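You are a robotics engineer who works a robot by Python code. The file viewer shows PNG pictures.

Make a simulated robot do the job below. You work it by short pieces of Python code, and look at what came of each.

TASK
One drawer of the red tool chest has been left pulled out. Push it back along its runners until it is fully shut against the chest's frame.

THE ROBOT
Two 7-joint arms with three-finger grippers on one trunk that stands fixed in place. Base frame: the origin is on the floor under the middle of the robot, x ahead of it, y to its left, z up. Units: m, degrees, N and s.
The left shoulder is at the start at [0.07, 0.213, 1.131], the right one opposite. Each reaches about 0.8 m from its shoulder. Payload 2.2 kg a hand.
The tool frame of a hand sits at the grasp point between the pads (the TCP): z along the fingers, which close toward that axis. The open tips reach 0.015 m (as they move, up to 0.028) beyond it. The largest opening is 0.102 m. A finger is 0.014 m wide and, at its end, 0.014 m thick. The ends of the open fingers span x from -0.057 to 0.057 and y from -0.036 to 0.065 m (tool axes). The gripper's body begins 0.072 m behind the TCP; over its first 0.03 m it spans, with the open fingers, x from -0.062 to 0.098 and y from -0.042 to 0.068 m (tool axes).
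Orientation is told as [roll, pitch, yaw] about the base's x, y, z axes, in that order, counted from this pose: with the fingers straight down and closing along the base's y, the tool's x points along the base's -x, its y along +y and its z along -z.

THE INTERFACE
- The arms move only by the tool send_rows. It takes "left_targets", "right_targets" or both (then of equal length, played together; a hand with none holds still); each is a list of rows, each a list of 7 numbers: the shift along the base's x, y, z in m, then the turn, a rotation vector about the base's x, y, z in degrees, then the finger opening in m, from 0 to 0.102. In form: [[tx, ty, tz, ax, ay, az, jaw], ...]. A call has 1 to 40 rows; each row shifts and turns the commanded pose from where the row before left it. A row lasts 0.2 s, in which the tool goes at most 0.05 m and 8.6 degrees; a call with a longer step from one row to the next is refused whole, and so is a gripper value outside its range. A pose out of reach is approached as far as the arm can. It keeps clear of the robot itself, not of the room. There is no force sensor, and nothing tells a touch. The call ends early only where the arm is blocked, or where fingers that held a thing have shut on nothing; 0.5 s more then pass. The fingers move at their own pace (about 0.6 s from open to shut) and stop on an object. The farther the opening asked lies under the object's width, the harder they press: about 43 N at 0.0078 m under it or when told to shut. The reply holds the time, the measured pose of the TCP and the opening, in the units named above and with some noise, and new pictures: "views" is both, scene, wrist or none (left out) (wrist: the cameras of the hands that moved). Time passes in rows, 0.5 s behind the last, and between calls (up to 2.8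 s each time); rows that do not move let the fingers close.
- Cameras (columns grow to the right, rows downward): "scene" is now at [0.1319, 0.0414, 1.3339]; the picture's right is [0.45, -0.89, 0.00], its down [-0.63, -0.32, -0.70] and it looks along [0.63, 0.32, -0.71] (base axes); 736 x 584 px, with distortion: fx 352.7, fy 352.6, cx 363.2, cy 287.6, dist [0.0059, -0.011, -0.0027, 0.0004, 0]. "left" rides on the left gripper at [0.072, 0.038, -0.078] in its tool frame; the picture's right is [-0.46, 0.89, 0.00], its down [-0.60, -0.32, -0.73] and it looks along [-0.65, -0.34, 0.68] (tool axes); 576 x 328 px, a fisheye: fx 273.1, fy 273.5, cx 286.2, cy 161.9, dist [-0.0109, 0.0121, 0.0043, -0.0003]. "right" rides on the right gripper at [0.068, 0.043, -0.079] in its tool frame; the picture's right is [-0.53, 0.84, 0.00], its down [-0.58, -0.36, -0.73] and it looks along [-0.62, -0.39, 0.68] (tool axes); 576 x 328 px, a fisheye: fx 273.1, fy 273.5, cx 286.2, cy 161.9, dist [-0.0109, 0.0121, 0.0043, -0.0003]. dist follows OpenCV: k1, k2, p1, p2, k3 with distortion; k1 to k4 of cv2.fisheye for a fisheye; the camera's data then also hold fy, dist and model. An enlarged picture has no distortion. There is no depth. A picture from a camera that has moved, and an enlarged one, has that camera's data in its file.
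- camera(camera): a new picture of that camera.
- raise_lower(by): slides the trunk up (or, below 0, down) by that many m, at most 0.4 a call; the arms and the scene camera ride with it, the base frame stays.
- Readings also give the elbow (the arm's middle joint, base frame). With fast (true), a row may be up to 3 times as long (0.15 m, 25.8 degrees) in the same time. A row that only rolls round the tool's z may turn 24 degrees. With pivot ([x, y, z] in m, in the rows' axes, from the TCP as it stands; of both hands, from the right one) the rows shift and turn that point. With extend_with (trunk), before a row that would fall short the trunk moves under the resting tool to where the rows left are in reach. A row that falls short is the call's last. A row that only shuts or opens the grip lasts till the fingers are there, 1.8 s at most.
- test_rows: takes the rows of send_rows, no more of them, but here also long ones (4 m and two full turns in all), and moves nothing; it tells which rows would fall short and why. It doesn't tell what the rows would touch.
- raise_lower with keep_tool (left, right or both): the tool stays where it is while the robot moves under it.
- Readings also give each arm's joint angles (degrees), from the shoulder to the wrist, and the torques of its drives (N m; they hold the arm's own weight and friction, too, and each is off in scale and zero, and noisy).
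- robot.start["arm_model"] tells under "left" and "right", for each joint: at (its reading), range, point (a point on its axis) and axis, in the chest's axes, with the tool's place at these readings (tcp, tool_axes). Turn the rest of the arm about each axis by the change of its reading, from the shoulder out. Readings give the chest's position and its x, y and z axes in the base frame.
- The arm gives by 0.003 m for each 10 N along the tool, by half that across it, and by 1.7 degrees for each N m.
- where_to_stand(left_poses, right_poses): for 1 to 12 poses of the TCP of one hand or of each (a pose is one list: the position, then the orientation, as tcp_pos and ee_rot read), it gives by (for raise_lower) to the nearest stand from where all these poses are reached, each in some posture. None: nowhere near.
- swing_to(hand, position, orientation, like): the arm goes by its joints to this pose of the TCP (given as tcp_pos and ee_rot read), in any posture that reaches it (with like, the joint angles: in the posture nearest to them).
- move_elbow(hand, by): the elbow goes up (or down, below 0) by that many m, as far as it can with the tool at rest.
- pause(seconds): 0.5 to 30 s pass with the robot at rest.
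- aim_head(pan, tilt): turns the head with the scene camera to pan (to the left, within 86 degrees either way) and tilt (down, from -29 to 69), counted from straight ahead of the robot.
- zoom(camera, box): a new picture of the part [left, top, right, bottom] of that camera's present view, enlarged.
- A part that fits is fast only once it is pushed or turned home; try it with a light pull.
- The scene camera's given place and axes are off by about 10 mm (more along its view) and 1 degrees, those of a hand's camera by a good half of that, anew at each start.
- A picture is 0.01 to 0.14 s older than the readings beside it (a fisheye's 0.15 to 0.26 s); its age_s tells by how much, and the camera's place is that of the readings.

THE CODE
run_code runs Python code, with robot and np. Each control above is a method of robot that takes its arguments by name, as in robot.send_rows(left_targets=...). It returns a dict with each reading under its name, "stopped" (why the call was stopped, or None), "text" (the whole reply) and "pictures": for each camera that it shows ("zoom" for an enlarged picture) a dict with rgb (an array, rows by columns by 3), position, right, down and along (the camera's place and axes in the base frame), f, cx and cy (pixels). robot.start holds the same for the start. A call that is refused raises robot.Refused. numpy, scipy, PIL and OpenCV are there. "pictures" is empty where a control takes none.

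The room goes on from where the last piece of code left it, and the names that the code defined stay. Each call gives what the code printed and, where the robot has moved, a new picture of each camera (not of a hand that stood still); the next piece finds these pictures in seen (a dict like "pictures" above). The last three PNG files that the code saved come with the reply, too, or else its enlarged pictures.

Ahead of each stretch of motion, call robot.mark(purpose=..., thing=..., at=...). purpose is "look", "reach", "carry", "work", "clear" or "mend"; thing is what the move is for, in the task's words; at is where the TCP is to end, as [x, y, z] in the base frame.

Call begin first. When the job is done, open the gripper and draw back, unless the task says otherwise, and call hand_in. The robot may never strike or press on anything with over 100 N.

Request:
begin()

```text
The code runs in /workdir/runs/start0.
t: 0.0
left_tcp_pos: [0.3258, 0.3872, 1.1298]
left_ee_rot: [-0.1, 0.0, 0.0]
left_width: 0.1003
left_joint angles: [11.2, 116.8, 12.4, 111.3, 124.0, -100.9, 25.0]
left_joint torques: [4.83, 9.28, 6.45, -3.57, -0.1, 0.06, -0.04]
left_elbow: [0.0692, 0.4795, 1.2745]
right_tcp_pos: [0.4101, 0.0517, 1.1834]
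right_ee_rot: [0.1, 0.0, 0.0]
right_width: 0.0995
right_joint angles: [121.3, 1.6, -79.6, 70.6, -62.6, 109.4, -103.3]
right_joint torques: [14.07, 1.82, 6.71, -3.03, 0.02, 0.23, -0.06]
right_elbow: [0.3266, -0.1947, 1.2972]
trunk travel left (down, up): [-0.668, 0.272]
chest position: [0.0003, 0.0005, 1.1295]
chest axes: [[1.0, 0.0, 0.0], [0.0, 1.0, 0.0], [0.0, 0.0, 1.0]]
head pan, tilt: [26.8, 45.2]
at 0 s; pictures: scene, right, left
```

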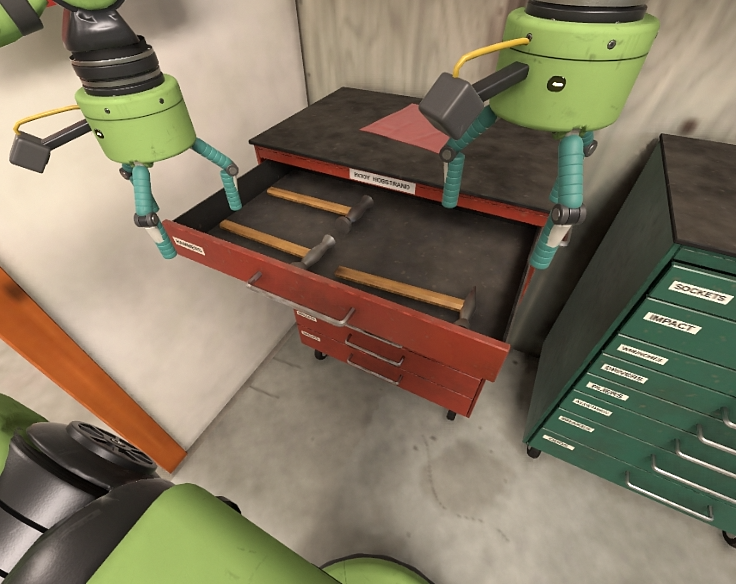

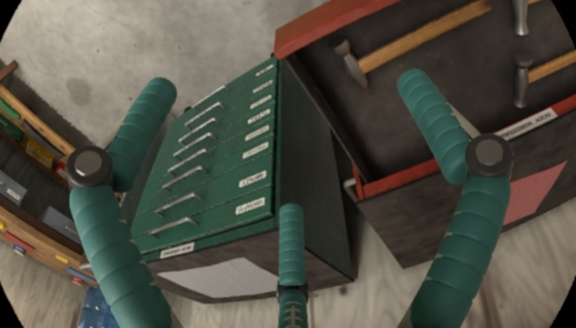

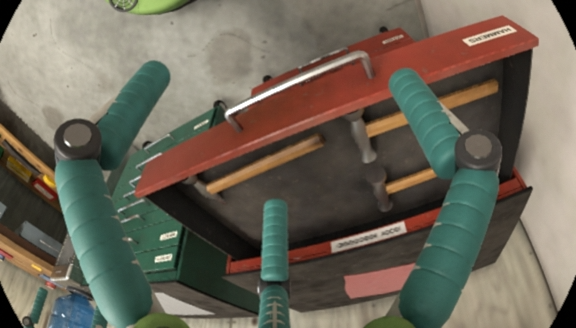

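```python
from PIL import Image
import cv2, json
S=robot.start
print(S.keys())
for k,p in S['pictures'].items():
    print(k,{a:b for a,b in p.items() if a!='rgb'})
    Image.fromarray(p['rgb']).resize((p['rgb'].shape[1]*2,p['rgb'].shape[0]*2),Image.LANCZOS).save(f'{k}0.png')
print(S['arm_model'])
```

```text
dict_keys(['stopped', 'text', 't', 'left_tcp_pos', 'left_ee_rot', 'left_width', 'left_joint angles', 'left_joint torques', 'left_elbow', 'right_tcp_pos', 'right_ee_rot', 'right_width', 'right_joint angles', 'right_joint torques', 'right_elbow', 'trunk travel left (down, up)', 'chest position', 'chest axes', 'head pan, tilt', 'pictures', 'arm_model'])
scene {'position': array([0.1319, 0.0414, 1.3339]), 'right': array([ 0.4512, -0.8924,  0.    ]), 'down': array([-0.6337, -0.3204, -0.7041]), 'along': array([ 0.6284,  0.3177, -0.7101]), 'f': 352.7, 'cx': 363.2, 'cy': 287.6, 'fy': 352.6, 'dist': array([ 0.0059, -0.011 , -0.0027,  0.0004,  0.    ]), 'model': 'radial', 'age_s': 0.04}
right {'position': array([0.3423, 0.0949, 1.2617]), 'right': array([ 5.353e-01,  8.447e-01, -3.000e-04]), 'down': array([ 0.5764, -0.365 ,  0.7312]), 'along': array([ 0.6175, -0.3916, -0.6822]), 'f': 273.1, 'cx': 286.2, 'cy': 161.9, 'fy': 273.5, 'dist': array([-0.0109,  0.0121,  0.0043, -0.0003]), 'model': 'fisheye', 'age_s': 0.155}
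left {'position': array([0.2527, 0.4254, 1.2083]), 'right': array([ 0.4642,  0.8858, -0.001 ]), 'down': array([ 0.605 , -0.3162,  0.7308]), 'along': array([ 0.647 , -0.3398, -0.6826]), 'f': 273.1, 'cx': 286.2, 'cy': 161.9, 'fy': 273.5, 'dist': array([-0.0109,  0.0121,  0.0043, -0.0003]), 'model': 'fisheye', 'age_s': 0.236}
{'left': {'at': [11.18, 116.78, 12.36, 111.35, 123.97, -100.95, 25.0], 'range': [[-66.0, 170.0], [-23.0, 147.0], [-147.0, 147.0], [2.0, 144.0], [-164.0, 164.0], [-115.0, 115.0], [-172.0, 172.0]], 'point': [[0.07, 0.1462, 0.0], [0.07, 0.2133, 0.0], [0.0621, 0.2941, 0.04], [0.0701, 0.4798, 0.1442], [0.1567, 0.4657, 0.1769], [0.3251, 0.3872, 0.2128], [0.3252, 0.3872, 0.1578]], 'axis': [[0.0, -1.0, 0.0], [0.981, 0.0, 0.1939], [0.0874, -0.8927, -0.4421], [0.3791, 0.4402, -0.814], [-0.8898, 0.4148, -0.1901], [-0.4224, -0.9064, -0.0005], [-0.0004, -0.0003, 1.0]], 'slides': [False, False, False, False, False, False, False], 'tcp': [0.3252, 0.3872, -0.0007], 'tool_axes': [[-1.0, -0.0003, -0.0004], [-0.0003, 1.0, 0.0003], [0.0004, 0.0003, -1.0]]}, 'right': {'at': [121.32, 1.6, -79.63, 70.57, -62.6, 109.36, -103.31], 'range': [[-66.0, 170.0], [-23.0, 147.0], [-147.0, 147.0], [2.0, 144.0], [-164.0, 164.0], [-115.0, 115.0], [-172.0, 172.0]], 'point': [[0.07, -0.1462, 0.0], [0.07, -0.2133, 0.0], [0.1473, -0.2158, 0.047], [0.3255, -0.1935, 0.1615], [0.3688, -0.1218, 0.2035], [0.41, 0.052, 0.2663], [0.41, 0.0519, 0.2113]], 'axis': [[0.0, -1.0, 0.0], [0.5198, 0.0, -0.8543], [0.8539, -0.0279, 0.5196], [-0.5156, -0.1799, 0.8377], [0.218, 0.918, 0.3313], [-0.973, 0.231, 0.0001], [-0.0001, -0.0002, -1.0]], 'slides': [False, False, False, False, False, False, False], 'tcp': [0.41, 0.0519, 0.0528], 'tool_axes': [[-1.0, 0.0008, 0.0001], [0.0008, 1.0, -0.0002], [-0.0001, -0.0002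, -1.0]]}}
at 0 s; pictures: scene0.png, right0.png, left0.png
```

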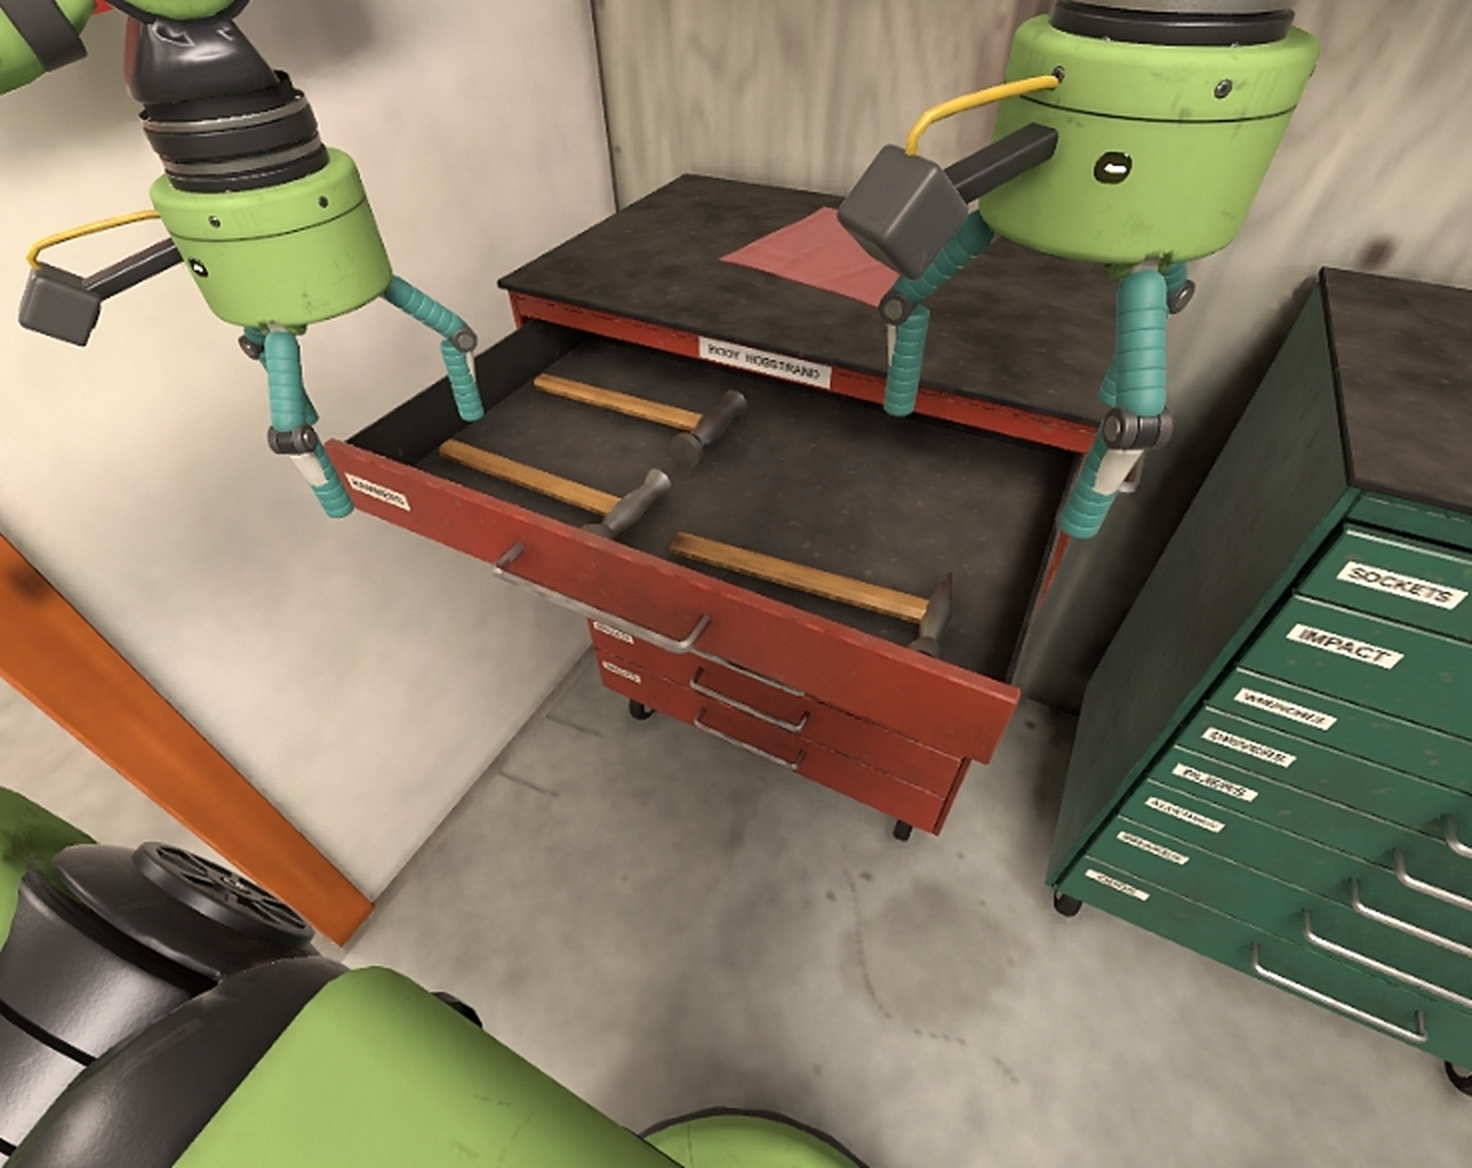

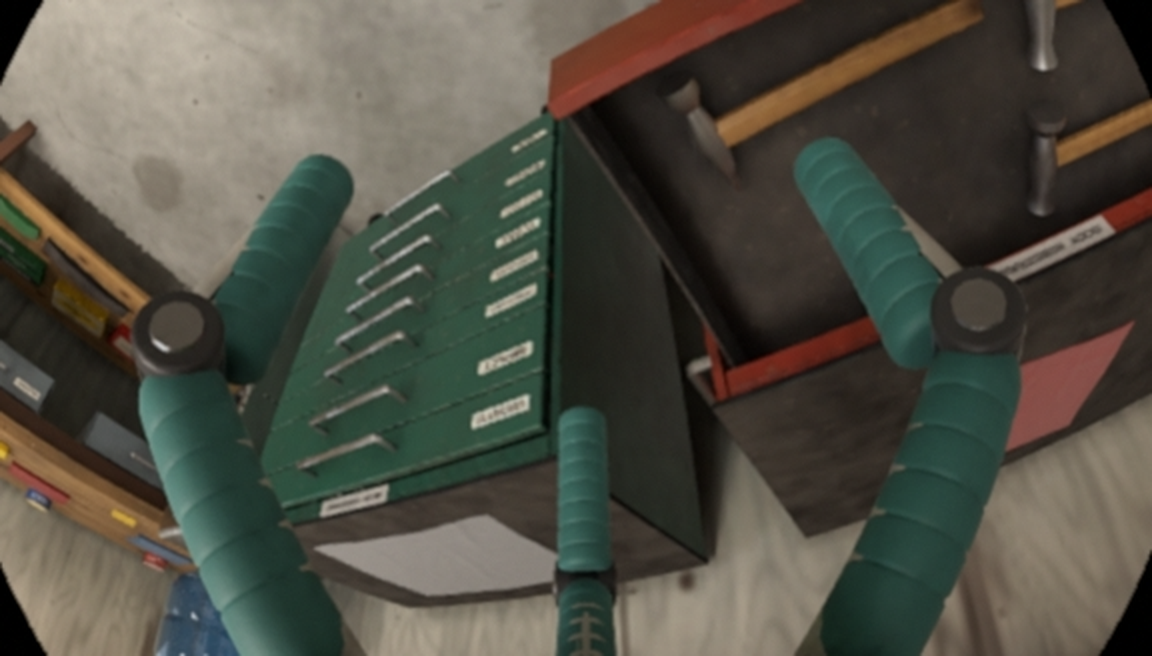

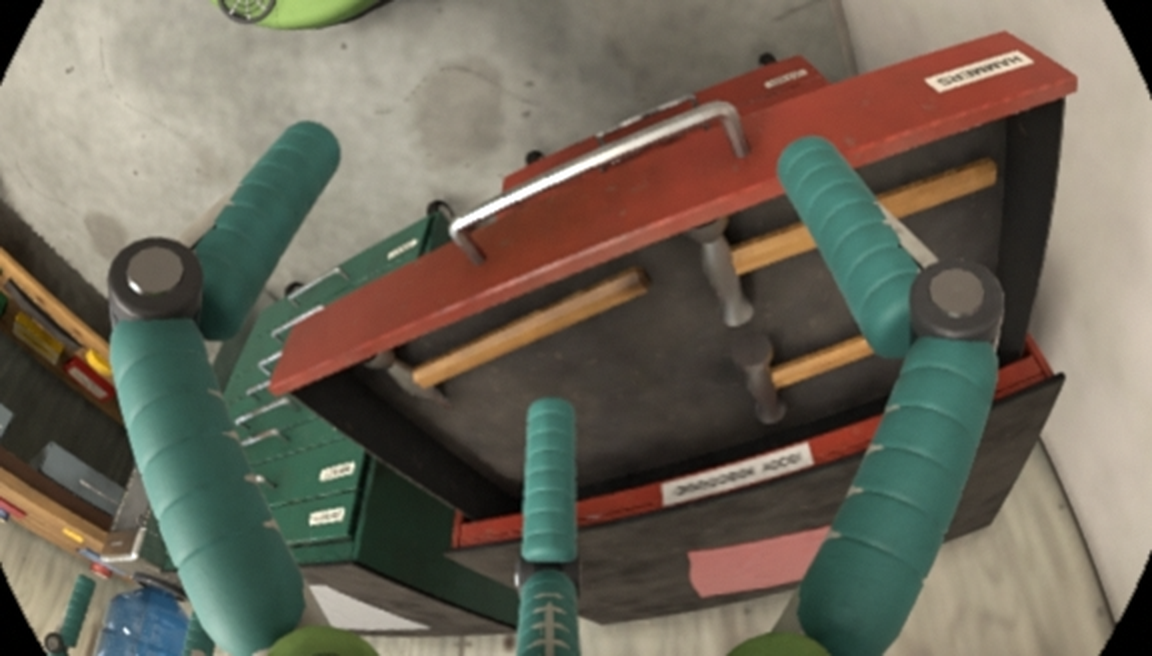

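```python
def ray(p,u,v):
    K=np.array([[p['f'],0,p['cx']],[0,p.get('fy',p['f']),p['cy']],[0,0,1.]])
    pt=np.array([[[u,v]]],float)
    m=p.get('model')
    if m=='fisheye': n=cv2.fisheye.undistortPoints(pt,K,np.array(p['dist'],float))[0,0]
    elif p.get('dist') is not None: n=cv2.undistortPoints(pt,K,np.array(p['dist'],float))[0,0]
    else: n=np.array([(u-p['cx'])/p['f'],(v-p['cy'])/p['f']])
    d=n[0]*np.array(p['right'])+n[1]*np.array(p['down'])+np.array(p['along'])
    return np.array(p['position']),d/np.linalg.norm(d)
def tri(rs):
    A=np.zeros((3,3));b=np.zeros(3)
    for o,d in rs:
        M=np.eye(3)-np.outer(d,d);A+=M;b+=M@o
    x=np.linalg.solve(A,b)
    return x,[float(np.linalg.norm(np.cross(x-o,d))) for o,d in rs]
def proj(p,X):
    X=np.atleast_2d(X).astype(float)-np.array(p['position'])
    c=np.stack([X@p['right'],X@p['down'],X@p['along']],1)
    K=np.array([[p['f'],0,p['cx']],[0,p.get('fy',p['f']),p['cy']],[0,0,1.]])
    if p.get('model')=='fisheye':
        return cv2.fisheye.projectPoints(c[:,None],np.zeros(3),np.zeros(3),K,np.array(p['dist'],float))[0][:,0]
    d=p.get('dist'); d=np.zeros(5) if d is None else np.array(d,float)
    return cv2.projectPoints(c,np.zeros(3),np.zeros(3),K,d)[0][:,0]
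P0=S['pictures']
def r2(c,u,v): return ray(P0[c],(u+.5)/2-.5,(v+.5)/2-.5)
pts={
'front top L':[('scene',326,443),('left',1077,82)],
'front top R':[('scene',1018,697),('left',272,386),('right',551,110)],
'front bot R':[('scene',988,764),('left',296,308),('right',552,62)],
'handle L base':[('scene',519,548),('left',742,153)],
'handle R base':[('scene',705,620),('left',479,260)],
'handle L corner':[('scene',498,570),('left',724,109)],
'handle R corner':[('scene',686,647),('left',455,230)],
'top FL':[('scene',498,283),('left',1064,375)],
'top FR':[('left',452,549),('right',713,405)],
'top BL':[('scene',686,174),('left',990,523)],
'label TL':[('scene',700,338),('left',812,466),('right',1115,232)],
'label BL':[('scene',699,357),('left',808,443),('right',1102,214)],
'label TR':[('scene',831,367),('left',665,505)],
}
for k,l in pts.items():
    x,e=tri([r2(*a) for a in l]); print(k,x.round(4),np.round(e,4))
z1=robot.zoom(camera='scene',box=[150,190,390,380])
z2=robot.zoom(camera='scene',box=[360,170,600,440])
z3=robot.zoom(camera='scene',box=[220,100,400,240])
```

```text
front top L [0.5381 0.7872 0.8427] [0.0082 0.0082]
front top R [ 0.4589 -0.0024  0.9391] [0.0084 0.0056 0.0066]
front bot R [ 0.4561 -0.0041  0.8468] [0.0142 0.013  0.0067]
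handle L base [0.4818 0.4472 0.8644] [0.0064 0.0064]
handle R base [0.4648 0.2329 0.8879] [0.0055 0.0055]
handle L corner [0.4452 0.4454 0.8647] [0.0093 0.0093]
handle R corner [0.4319 0.2332 0.8878] [0.006 0.006]
top FL [0.8635 0.7677 0.9279] [0.0056 0.0056]
top FR [ 0.7637 -0.0157  0.9795] [0.0017 0.0017]
top BL [1.3525 0.7424 0.9455] [0.0067 0.0067]
label TL [0.7789 0.4195 0.9658] [0.0168 0.0047 0.0129]
label BL [0.7783 0.4218 0.9407] [0.0167 0.0039 0.0132]
label TR [0.7999 0.2542 0.9558] [0.0022 0.0022]
at 0 s; pictures: 002_zoom.png, 003_zoom.png, 004_zoom.png
```

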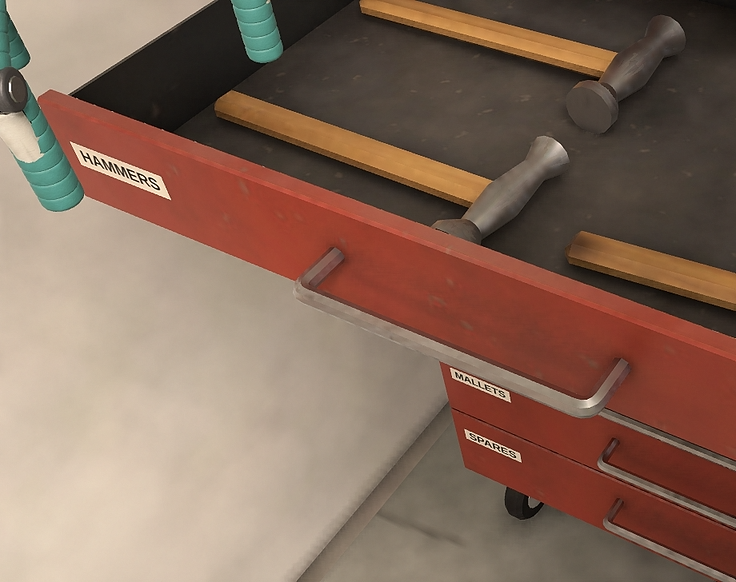

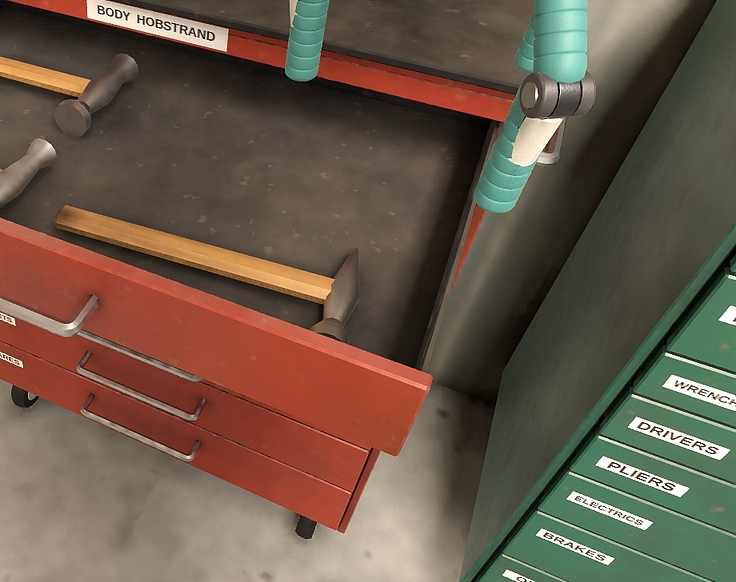

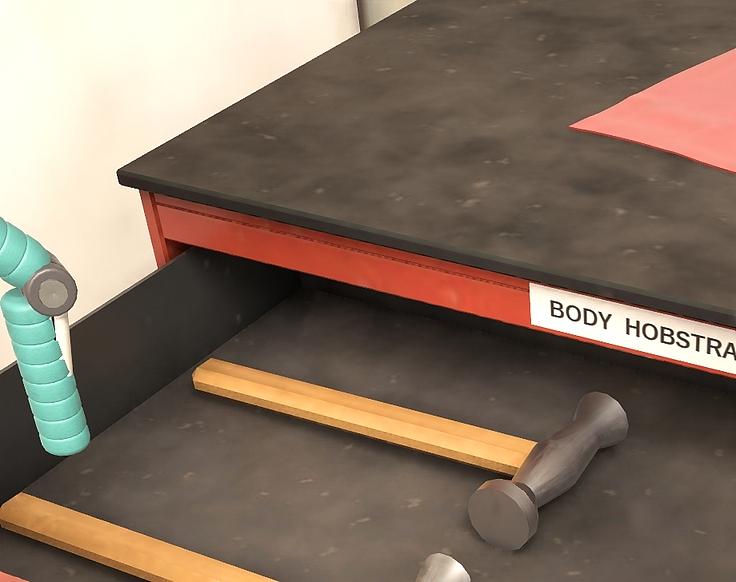

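```python
Z={'z1':z1['pictures']['zoom'],'z2':z2['pictures']['zoom'],'z3':z3['pictures']['zoom']}
print({a:b for a,b in Z['z1'].items() if a!='rgb'})
Z['l1']=robot.zoom(camera='left',box=[330,0,570,137])['pictures']['zoom']
Z['l2']=robot.zoom(camera='left',box=[110,80,330,205])['pictures']['zoom']
Z['l3']=robot.zoom(camera='left',box=[210,190,430,315])['pictures']['zoom']
print({a:b for a,b in Z['l1'].items() if a!='rgb'},Z['l1']['rgb'].shape)
```

```text
{'position': array([0.1319, 0.0414, 1.3339]), 'right': array([ 0.4512, -0.8924,  0.    ]), 'down': array([-0.6337, -0.3204, -0.7041]), 'along': array([ 0.6284,  0.3177, -0.7101]), 'f': 1079.7, 'cx': 653.7, 'cy': 297.8, 'age_s': 0.04}
{'position': array([0.2527, 0.4254, 1.2083]), 'right': array([ 0.4642,  0.8858, -0.001 ]), 'down': array([ 0.605 , -0.3162,  0.7308]), 'along': array([ 0.647 , -0.3398, -0.6826]), 'f': 280.7, 'cx': -26.1, 'cy': 601.7, 'age_s': 0.236} (576, 576, 3)
at 0 s; pictures: 005_zoom.png, 006_zoom.png, 007_zoom.png
```

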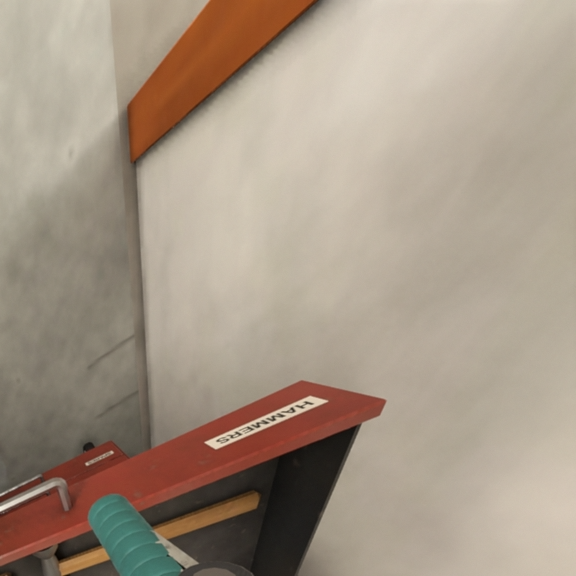

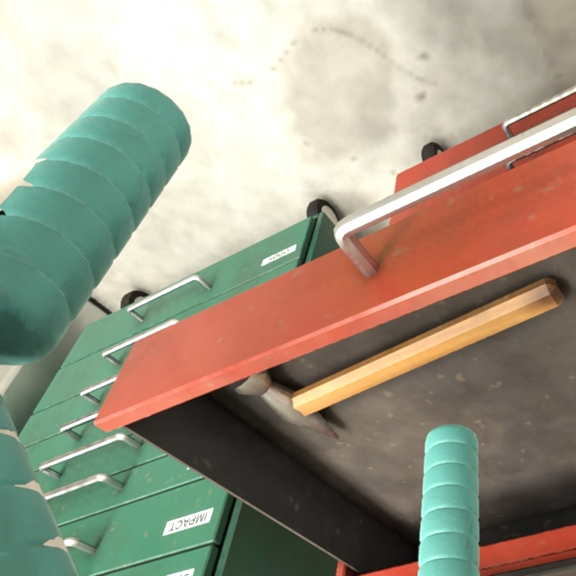

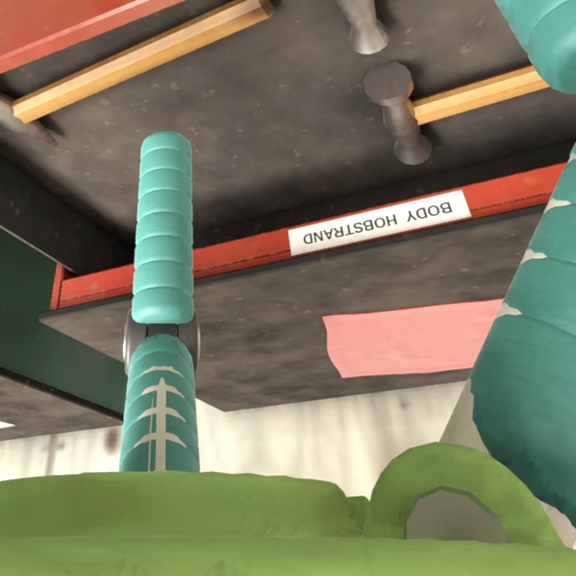

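```python
Z['l4']=robot.zoom(camera='left',box=[400,160,576,275])['pictures']['zoom']
Z['r1']=robot.zoom(camera='right',box=[250,0,510,148])['pictures']['zoom']
Z['r2']=robot.zoom(camera='right',box=[320,90,576,280])['pictures']['zoom']
```

```text
at 0 s; pictures: 008_zoom.png, 009_zoom.png, 010_zoom.png
```

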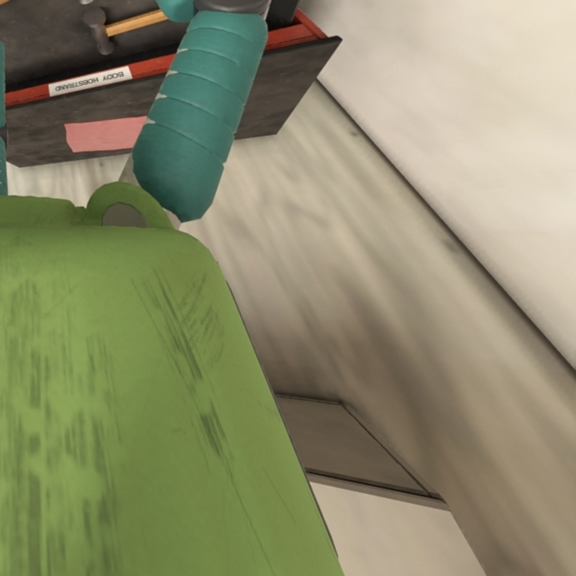

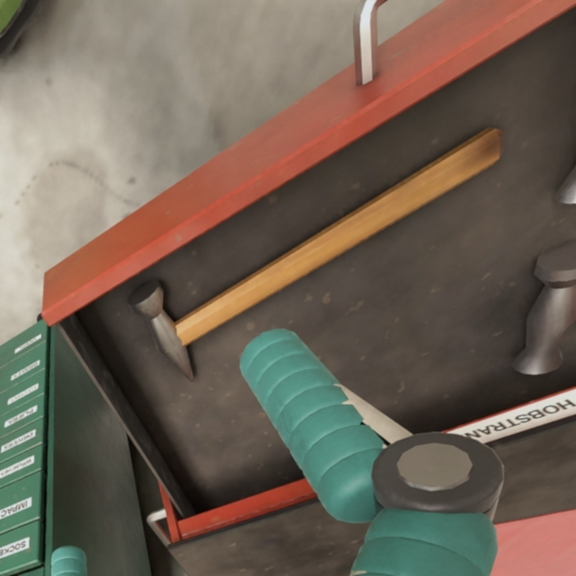

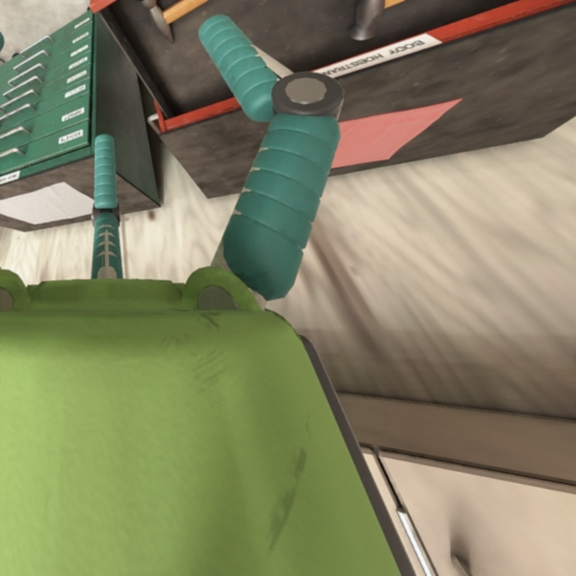

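```python
from scipy.optimize import least_squares
from scipy.spatial.transform import Rotation as Rot
obs=[('z1','ftL',38,97),('z1','ftLb',50,89),('z1','hL',337,254),('z1','hR',622,365),
('z1','aTL',70,141),('z1','aTR',161,177),('z1','aBR',171,199),('z1','aBL',81,164),
('z2','ftR',428,389),('z2','ftRb',432,375),('z2','fbR',396,456),('z2','hR',95,300),('z2','bBR',228,51),('z2','bBL',87,19),('z2','tip',357,248),
('z3','tFL',117,171),('z3','bBL',531,324),('z3','cloth',570,126),
('l1','fbL',302,380),('l1','ftL',386,400),('l1','ftLb',380,415),('l1','aBL',310,396),('l1','aTL',328,401),('l1','aBR',205,442),('l1','aTR',216,449),('l1','hL',67,508),
('l2','ftR',95,423),('l2','ftRb',107,432),('l2','fbR',134,343),('l2','hR',370,271),('l2','tip',339,437),
('l3','tFR',39,320),('l3','bBR',289,230),('l3','bBL',462,189),('l3','tBR',224,411),
('l4','tFL',342,38),('l4','tBL',277,133),
('r1','ftR',42,316),('r1','ftRb',49,326),('r1','fbR',45,272),('r1','hR',366,80),('r1','tFR',168,547),('r1','tip',193,381),
('r2','tBR',208,198),('r2','tBL',541,137),('r2','cloth',462,99),('r2','bBL',427,33),
('s0','tBL',342.7,86.7)]
Z['s0']=P0['scene']
camof={k:{'z':0,'s':0,'l':1,'r':2}[k[0]] for k in Z}
init=dict(x0=.47,y0=.34,psi=0,W=.34,zt=.94,zb=.85,th=.018,hw=.1,zh=.89,D=.32,Wt=.37,ztop=.98,Df=.3,Db=.75,
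 a1=.3,a2=.2,az1=.92,az2=.89,bw=.08,bz=.95,tx=.55,ty=.05,tz=.87,cu=.4,cv=.1)
names=list(init)
def model(q):
    c,s=np.cos(q['psi']),np.sin(q['psi'])
    f=lambda u,v,z:np.array([q['x0']+c*u-s*v,q['y0']+s*u+c*v,z])
    return dict(ftL=f(0,q['W'],q['zt']),ftR=f(0,-q['W'],q['zt']),ftLb=f(q['th'],q['W'],q['zt']),ftRb=f(q['th'],-q['W'],q['zt']),
     fbL=f(0,q['W'],q['zb']),fbR=f(0,-q['W'],q['zb']),hL=f(0,q['hw'],q['zh']),hR=f(0,-q['hw'],q['zh']),
     aTL=f(0,q['a1'],q['az1']),aTR=f(0,q['a2'],q['az1']),aBL=f(0,q['a1'],q['az2']),aBR=f(0,q['a2'],q['az2']),
     bBL=f(q['D'],q['bw'],q['bz']),bBR=f(q['D'],-q['bw'],q['bz']),tFL=f(q['Df'],q['Wt'],q['ztop']),tFR=f(q['Df'],-q['Wt'],q['ztop']),
     tBL=f(q['Db'],q['Wt'],q['ztop']),tBR=f(q['Db'],-q['Wt'],q['ztop']),tip=np.array([q['tx'],q['ty'],q['tz']]),cloth=f(q['cu'],q['cv'],q['ztop']+.002))
def corr(p,e):
    R=Rot.from_rotvec(e[3:]).as_matrix(); p=dict(p)
    p['position']=p['position']+e[:3]
    for a in('right','down','along'):p[a]=R@p[a]
    return p
def res(x):
    q=dict(zip(names,x));E=x[len(names):].reshape(3,6);M=model(q);r=[]
    for k,n,u,v in obs:
        o,d=ray(corr(Z[k],E[camof[k]]),u,v);w=M[n]-o;w/=np.linalg.norm(w)
        r+=list((w-d)/0.002)
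    for i,s in enumerate([1,.6,.6]):
        r+=list(E[i,:3]/(.008*s))+list(E[i,3:]/(np.radians(.8)*s))
    return np.array(r)
sol=least_squares(res,np.r_[list(init.values()),np.zeros(18)],loss='soft_l1')
cov=np.linalg.inv(sol.jac.T@sol.jac);sd=np.sqrt(np.diag(cov))
Q=dict(zip(names,sol.x));E=sol.x[len(names):].reshape(3,6)
for n,v,s in zip(names,sol.x,sd):print(n,round(v,4),round(s,4))
print(E[:,:3].round(4),np.degrees(E[:,3:]).round(2))
r=res(sol.x)[:3*len(obs)].reshape(-1,3)
print([(o[0],o[1],round(float(np.linalg.norm(a)),1)) for o,a in zip(obs,r)])
```

```text
x0 0.4561 0.0058
y0 0.3471 0.0041
psi -0.0023 0.0059
W 0.3419 0.0064
zt 0.9439 0.0067
zb 0.8612 0.0081
th 0.0115 0.0007
hw 0.0996 0.0019
zh 0.904 0.0073
D 0.312 0.0063
Wt 0.3607 0.0072
ztop 0.9887 0.0066
Df 0.3016 0.0069
Db 0.7676 0.0163
a1 0.3272 0.0062
a2 0.2433 0.0046
az1 0.9132 0.0072
az2 0.894 0.0075
bw 0.08 0.0017
bz 0.9501 0.0068
tx 0.6318 0.0083
ty 0.0844 0.0048
tz 0.8752 0.0081
cu 0.4775 0.0109
cv 0.1422 0.0042
[[-0.0083  0.0019  0.0143]
 [ 0.007  -0.001   0.0002]
 [-0.002   0.0003 -0.0033]] [[ 1.08  0.54  0.92]
 [ 0.5   0.02 -0.06]
 [-0.24 -0.69  0.1 ]]
[('z1', 'ftL', 0.8), ('z1', 'ftLb', 0.1), ('z1', 'hL', 0.2), ('z1', 'hR', 0.5), ('z1', 'aTL', 0.2), ('z1', 'aTR', 0.4), ('z1', 'aBR', 0.2), ('z1', 'aBL', 0.2), ('z2', 'ftR', 0.2), ('z2', 'ftRb', 0.1), ('z2', 'fbR', 0.2), ('z2', 'hR', 0.4), ('z2', 'bBR', 0.5), ('z2', 'bBL', 1.0), ('z2', 'tip', 0.6), ('z3', 'tFL', 0.9), ('z3', 'bBL', 0.2), ('z3', 'cloth', 0.4), ('l1', 'fbL', 0.2), ('l1', 'ftL', 0.4), ('l1', 'ftLb', 0.3), ('l1', 'aBL', 0.1), ('l1', 'aTL', 0.2), ('l1', 'aBR', 0.3), ('l1', 'aTR', 0.2), ('l1', 'hL', 0.3), ('l2', 'ftR', 1.3), ('l2', 'ftRb', 0.3), ('l2', 'fbR', 1.0), ('l2', 'hR', 1.0), ('l2', 'tip', 0.6), ('l3', 'tFR', 1.2), ('l3', 'bBR', 1.3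), ('l3', 'bBL', 0.2), ('l3', 'tBR', 0.8), ('l4', 'tFL', 0.5), ('l4', 'tBL', 0.9), ('r1', 'ftR', 2.2), ('r1', 'ftRb', 0.6), ('r1', 'fbR', 1.7), ('r1', 'hR', 0.3), ('r1', 'tFR', 1.0), ('r1', 'tip', 0.1), ('r2', 'tBR', 0.7), ('r2', 'tBL', 0.8), ('r2', 'cloth', 0.3), ('r2', 'bBL', 0.5), ('s0', 'tBL', 0.4)]
at 0 s; pictures: none, as the robot has not moved
```

```python
def cr(k,u,v): return ray(corr(Z[k],E[camof[k]]),u,v)
def onz(r,z): o,d=r; return o+d*(z-o[2])/d[2]
def onx(r,x): o,d=r; return o+d*(x-o[0])/d[0]
print('bar',onz(cr('z1',440,350),Q['zh']),onz(cr('l2',460,172),Q['zh']))
for pit in(-35,-45,-55,-65,-90):
    try:
        r=robot.where_to_stand(left_poses=[[.39,.347,.975,0,pit,0],[.43,.347,.935,0,pit,0],[.6,.347,.935,0,pit,0],[.76,.347,.935,0,pit,0]]);print(pit,r['text'])
    except Exception as e: print(e)
    r=robot.test_rows(left_targets=[[.064,-.04,-.155,0,pit,0,0],[.04,0,-.04,0,0,0,0],[.15,0,0,0,0,0,0],[.15,0,0,0,0,0,0],[.03,0,0,0,0,0,0]]);print(r['text'])
Z['z4']=robot.zoom(camera='scene',box=[420,340,520,430])['pictures']['zoom']
Z['z5']=robot.zoom(camera='scene',box=[235,125,315,189])['pictures']['zoom']
Z['r3']=robot.zoom(camera='right',box=[330,150,400,220])['pictures']['zoom']
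```

```text
bar [0.41994993 0.34406742 0.9040286 ] [0.41913582 0.33363087 0.9040286 ]
-35 by: None
every row is in reach
-45 by: None
left hand would fall short: row 1, 2 (row 1: joint 4 at its end (1 is at the shoulder); short by 0.032 m and 9.0 degrees; another posture of the arm reaches the last pose; with extend_with the robot looks for a place from which the rows are in reach)
-55 by: -0.2
left hand would fall short: row 1, 2 (row 1: joint 4 at its end (1 is at the shoulder); short by 0.057 m and 19.0 degrees; another posture of the arm reaches the last pose; with extend_with the robot looks for a place from which the rows are in reach)
-65 by: -0.3
left hand would fall short: row 1, 2, 3 (row 1: joint 4 at its end (1 is at the shoulder); short by 0.072 m and 27.0 degrees; another posture of the arm reaches the last pose; with extend_with the robot looks for a place from which the rows are in reach)
-90 by: -0.4
left hand would fall short: row 1, 2, 3 (row 1: joint 4 at its end (1 is at the shoulder); short by 0.096 m and 50.0 degrees; another posture of the arm reaches the last pose; with extend_with the robot looks for a place from which the rows are in reach)
at 0 s; pictures: scene, 021_zoom.png, 022_zoom.png, 023_zoom.png
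```

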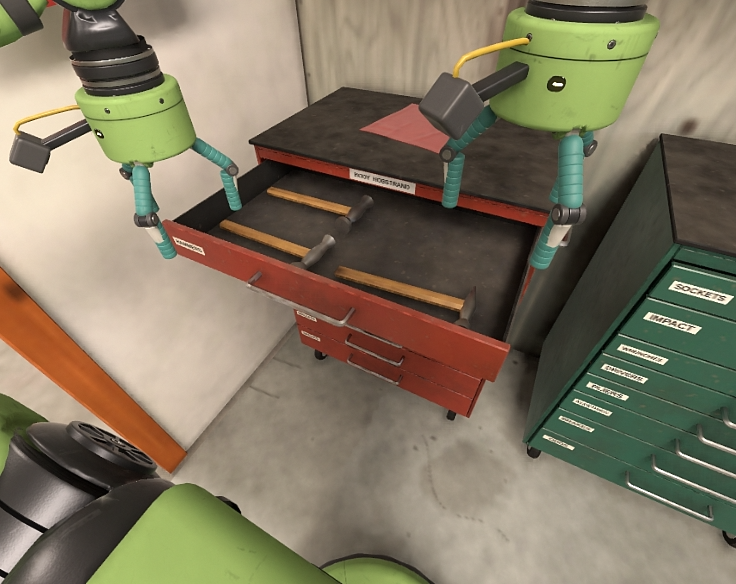

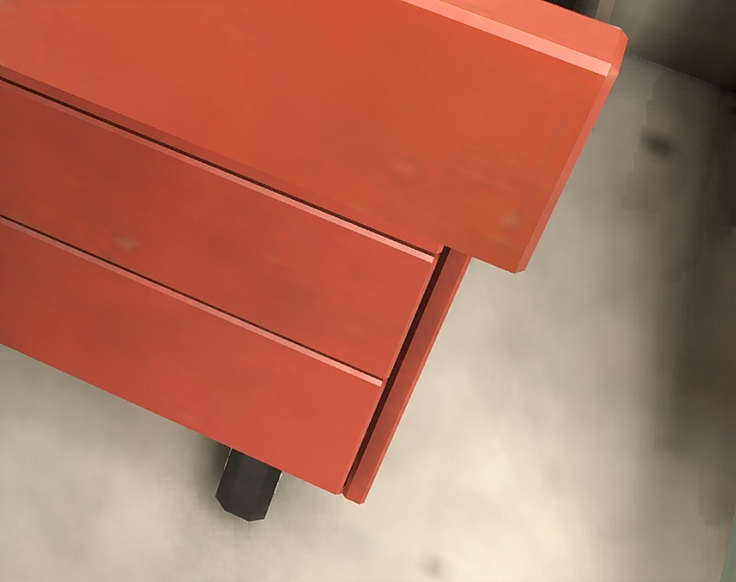

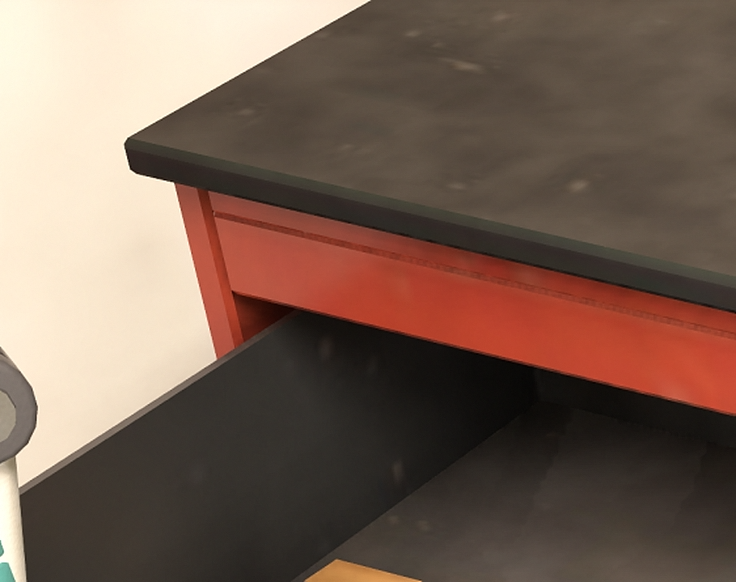

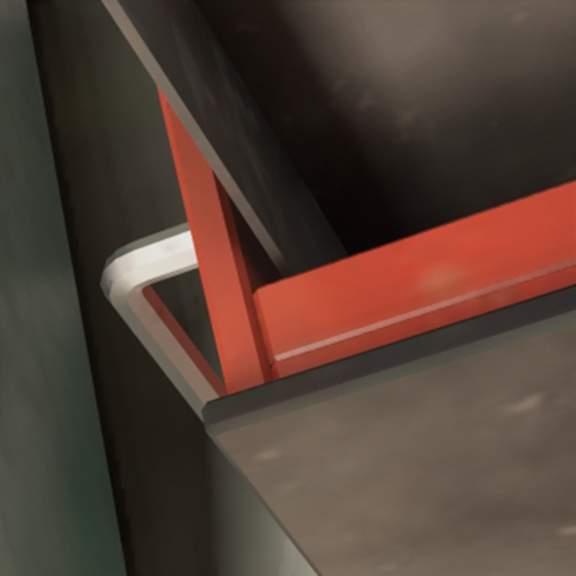

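```python
def ease(n):
    t=np.linspace(0,1,n+1); return np.diff(3*t**2-2*t**3)
tgt=np.array([.405,.347,.975]); d=tgt-np.array(S['left_tcp_pos'])
w=ease(9); jaw=np.clip(np.linspace(.08,-.04,9),0,1)
rows=[[*(d*a),0,-38*a,0,float(j)] for a,j in zip(w,jaw)]
t=robot.test_rows(left_targets=rows)['text'];print(t)
if 'every row' in t:
    robot.mark(purpose='reach',thing='open drawer of the red tool chest',at=tgt.tolist())
    R1=robot.send_rows(left_targets=rows,views='both');print(R1['text'])
```

```text
every row is in reach
t: 2.3
left_tcp_pos: [0.4048, 0.3476, 0.9759]
left_ee_rot: [0.0, -38.0, -0.1]
left_width: 0.0
left_joint angles: [37.4, 104.9, -40.2, 142.2, 64.9, -54.0, 55.2]
left_joint torques: [3.98, 7.03, 6.85, -1.27, -0.76, 0.51, -0.02]
left_elbow: [0.0531, 0.5085, 1.1928]
right_tcp_pos: [0.4101, 0.0518, 1.1834]
right_ee_rot: [0.1, 0.0, 0.0]
right_width: 0.0995
right_joint angles: [121.3, 1.6, -79.6, 70.6, -62.6, 109.4, -103.3]
right_joint torques: [13.74, 2.31, 7.01, -2.73, 0.04, 0.12, -0.08]
right_elbow: [0.3263, -0.1927, 1.2933]
left joints allow a turn about the tool's z of: [300.0, -120.0]
trunk travel left (down, up): [-0.668, 0.272]
chest position: [0.0004, 0.0006, 1.1295]
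chest axes: [[1.0, 0.0, -0.0001], [0.0, 1.0, -0.0001], [0.0001, 0.0001, 1.0]]
head pan, tilt: [26.8, 45.2]
at 2 s; pictures: scene, left
```

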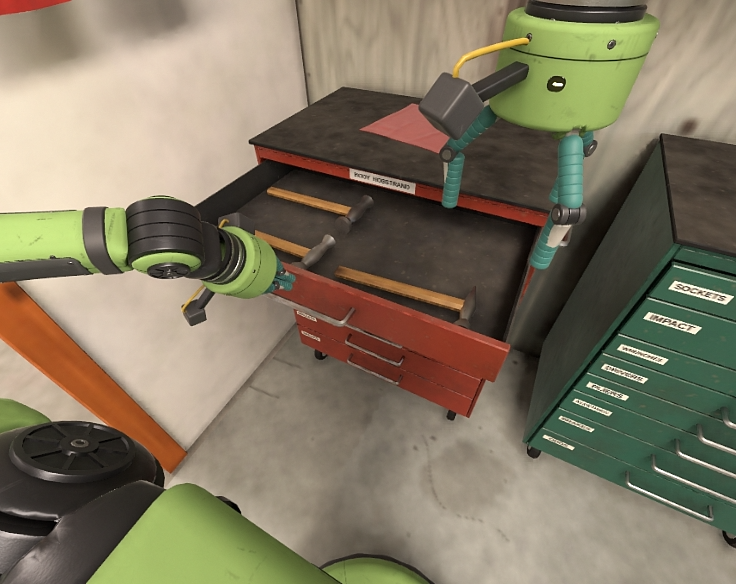

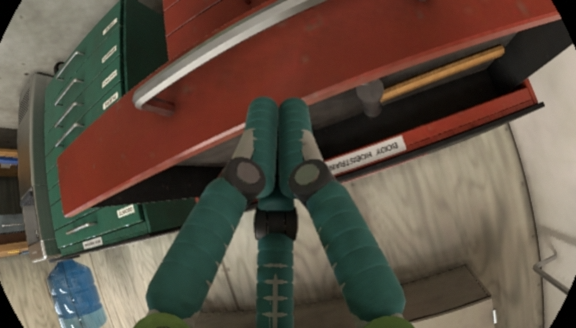

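```python
Z['l5']=robot.zoom(camera='left',box=[50,70,220,240])['pictures']['zoom']
Z['l6']=robot.zoom(camera='left',box=[240,20,420,200])['pictures']['zoom']
Z['z6']=robot.zoom(camera='scene',box=[240,240,360,336])['pictures']['zoom']
Z['l7']=seen['left']
M=model(Q)
for k in('l5','l6','l7'):
    print(k,{n:proj(corr(Z[k],E[1]),M[n])[0].round().tolist() for n in('ftR','fbR','hR','bBL','bBR','tFL')})
```

```text
l5 {'ftR': [96.0, 481.0], 'fbR': [72.0, 315.0], 'hR': [452.0, 203.0], 'bBL': [988.0, 251.0], 'bBR': [784.0, 322.0], 'tFL': [1557.0, 127.0]}
l6 {'ftR': [-650.0, 679.0], 'fbR': [-680.0, 469.0], 'hR': [-200.0, 327.0], 'bBL': [477.0, 388.0], 'bBR': [220.0, 477.0], 'tFL': [1198.0, 230.0]}
l7 {'ftR': [65.0, 222.0], 'fbR': [57.0, 163.0], 'hR': [170.0, 115.0], 'bBL': [404.0, 136.0], 'bBR': [317.0, 167.0], 'tFL': [547.0, 104.0]}
at 2 s; pictures: 028_zoom.png, 029_zoom.png, 030_zoom.png
```

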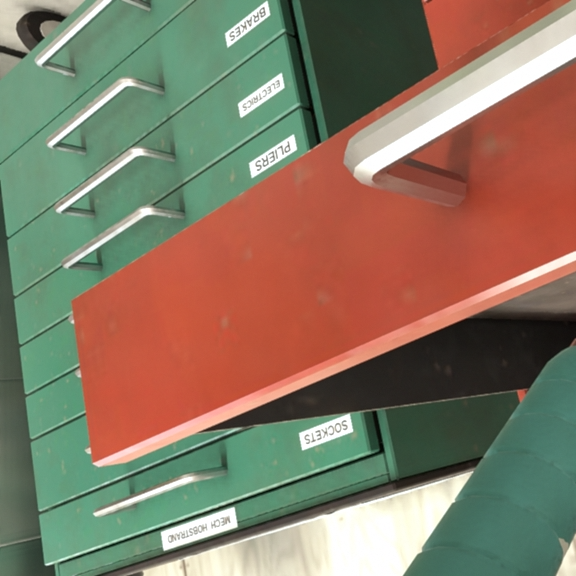

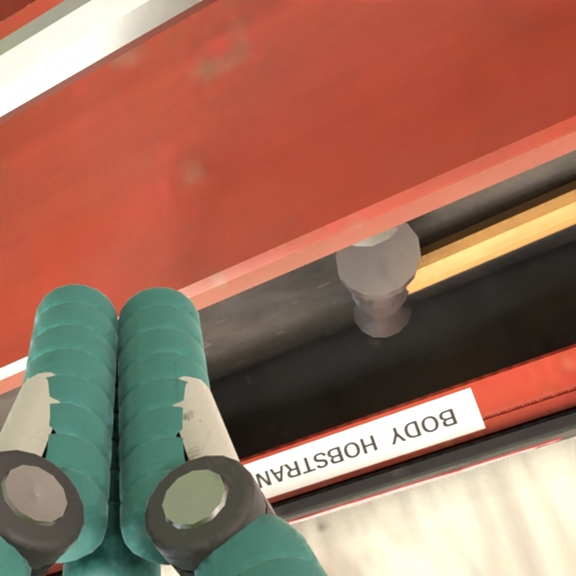

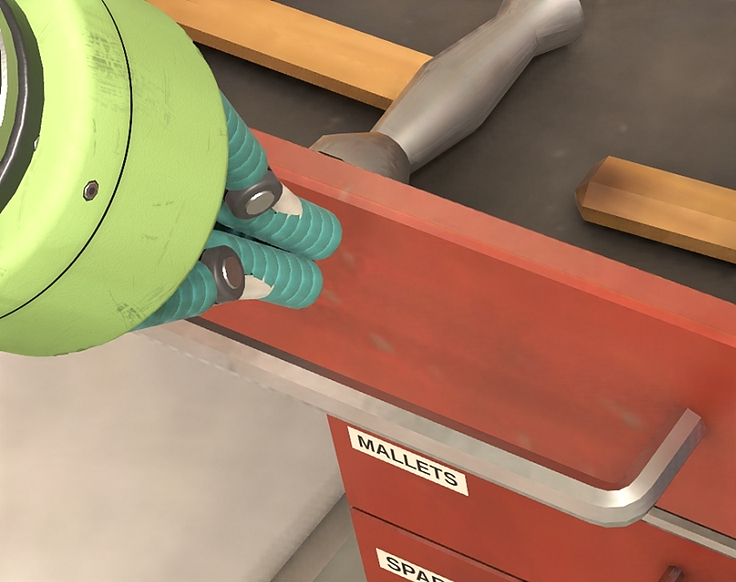

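```python
def corr(p,e):
    B=np.stack([p['right'],p['down'],p['along']],1)
    R=Rot.from_rotvec(B@e[3:]).as_matrix(); p=dict(p)
    p['position']=p['position']+B@e[:3]
    for a in('right','down','along'):p[a]=R@p[a]
    return p
camof={k:{'z':0,'s':0,'l':1,'r':2}[k[0]] for k in Z}
obs+=[('l5','ftR',93,464),('l5','fbR',72,300),('l5','hR',456,190),('l6','bBL',471,388),('l7','tFL',544,104)]
def toolR(e): return Rot.from_euler('xyz',e,degrees=True).as_matrix()@np.diag([-1,1,-1.])
T1=(np.array(R1['left_tcp_pos']),toolR(R1['left_ee_rot']))
model0=model
def model(q):
    M=model0(q)
    for n,xy in dict(fA=(.007,-.004),fB=(0,.008),fC=(-.007,-.004)).items(): M[n]=T1[0]+T1[1]@np.array([*xy,q['L']])
    return M
obs+=[('l6','fA',77,318),('l6','fB',160,321),('z6','fA',300,283),('z6','fC',318,235)]
init={**Q,'L':.015};names=list(init)
def fit():
    global Q,E,sol
    sol=least_squares(res,np.r_[[init[n] for n in names],np.zeros(18)],loss='soft_l1')
    sd=np.sqrt(np.diag(np.linalg.inv(sol.jac.T@sol.jac)))
    Q=dict(zip(names,sol.x));E=sol.x[len(names):].reshape(3,6)
    print({n:(round(float(v),4),round(float(s),4)) for n,v,s in zip(names,sol.x,sd)})
    print(E[:,:3].round(4),np.degrees(E[:,3:]).round(2))
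    r=res(sol.x)[:3*len(obs)].reshape(-1,3)
    print([(o[0],o[1],round(float(np.linalg.norm(a)),1)) for o,a in zip(obs,r) if np.linalg.norm(a)>1])
fit()
```

```text
{'x0': (0.4559, 0.0011), 'y0': (0.3515, 0.0007), 'psi': (0.0047, 0.0031), 'W': (0.3457, 0.002), 'zt': (0.9421, 0.0014), 'zb': (0.8585, 0.0017), 'th': (0.012, 0.0007), 'hw': (0.1002, 0.0008), 'zh': (0.9028, 0.0013), 'D': (0.3136, 0.0029), 'Wt': (0.365, 0.0024), 'ztop': (0.9875, 0.0015), 'Df': (0.3066, 0.0028), 'Db': (0.7781, 0.0064), 'a1': (0.3306, 0.002), 'a2': (0.2456, 0.0015), 'az1': (0.9115, 0.0018), 'az2': (0.8921, 0.0018), 'bw': (0.0799, 0.0011), 'bz': (0.9505, 0.0016), 'tx': (0.6359, 0.0029), 'ty': (0.0873, 0.0021), 'tz': (0.873, 0.0024), 'cu': (0.4847, 0.0051), 'cv': (0.1448, 0.0028), 'L': (0.0223, 0.0016)}
[[-0.0072 -0.0062 -0.019 ]
 [ 0.0031  0.0035  0.001 ]
 [ 0.0005 -0.002  -0.0015]] [[ 0.01 -1.62 -0.11]
 [ 0.3   0.69  0.06]
 [-0.71  0.41 -0.21]]
[('z2', 'bBR', 1.3), ('z2', 'bBL', 1.1), ('l2', 'ftR', 1.3), ('l2', 'hR', 1.7), ('l3', 'bBR', 1.0), ('l3', 'bBL', 1.1), ('l4', 'tBL', 1.4), ('r1', 'ftR', 2.4), ('r1', 'fbR', 1.7), ('r1', 'tFR', 1.1), ('l5', 'ftR', 1.5), ('l6', 'bBL', 1.6), ('l7', 'tFL', 1.0)]
at 2 s; pictures: none, as the robot has not moved
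```

```python
rows=[[.022*a,.004*a,-.038*a,0,-7*a,0,0] for a in (.2,.33,.29,.18)]
st=np.array([.005,.010,.016]+[.022]*11+[.015,.009,.004]);st*= (0.728-0.427)/st.sum()
rows+=[[float(s),float(s)*.004,0,0,0,0,0] for s in st]
t=robot.test_rows(left_targets=rows+[[.025,0,0,0,0,0,0]])['text'];print(t)
if 'every row' in t:
    robot.mark(purpose='work',thing='open drawer of the red tool chest',at=[.728,.352,.937])
    R2=robot.send_rows(left_targets=rows,views='both');print(R2['text'])
    Z['z7']=robot.zoom(camera='scene',box=[235,125,315,189])['pictures']['zoom']
    Z['z8']=robot.zoom(camera='scene',box=[455,180,565,267])['pictures']['zoom']
    Z['r4']=robot.zoom(camera='right',box=[330,150,400,220])['pictures']['zoom']
```

```text
every row is in reach
t: 7.0
left_tcp_pos: [0.7259, 0.3517, 0.9381]
left_ee_rot: [0.0, -45.0, 0.0]
left_width: 0.0
left_joint angles: [64.6, 39.0, -46.7, 62.3, 49.7, -58.8, 14.1]
left_joint torques: [15.85, 3.27, 6.62, 3.76, -0.65, 1.45, 0.06]
left_elbow: [0.3035, 0.3864, 1.0439]
right_tcp_pos: [0.4086, 0.0515, 1.1837]
right_ee_rot: [0.1, -0.1, 0.0]
right_width: 0.0995
right_joint angles: [121.3, 1.6, -79.6, 70.6, -62.6, 109.4, -103.3]
right_joint torques: [13.82, 2.2, 6.63, -3.03, 0.05, 0.26, -0.02]
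right_elbow: [0.3263, -0.1927, 1.2933]
left joints allow a turn about the tool's z of: [200.0, -230.0]
trunk travel left (down, up): [-0.668, 0.272]
chest position: [-0.0019, 0.001, 1.1303]
chest axes: [[1.0, 0.0, 0.0008], [0.0, 1.0, 0.0002], [-0.0008, -0.0002, 1.0]]
head pan, tilt: [26.8, 45.2]
at 7 s; pictures: scene, left, 033_zoom.png, 034_zoom.png, 035_zoom.png
```

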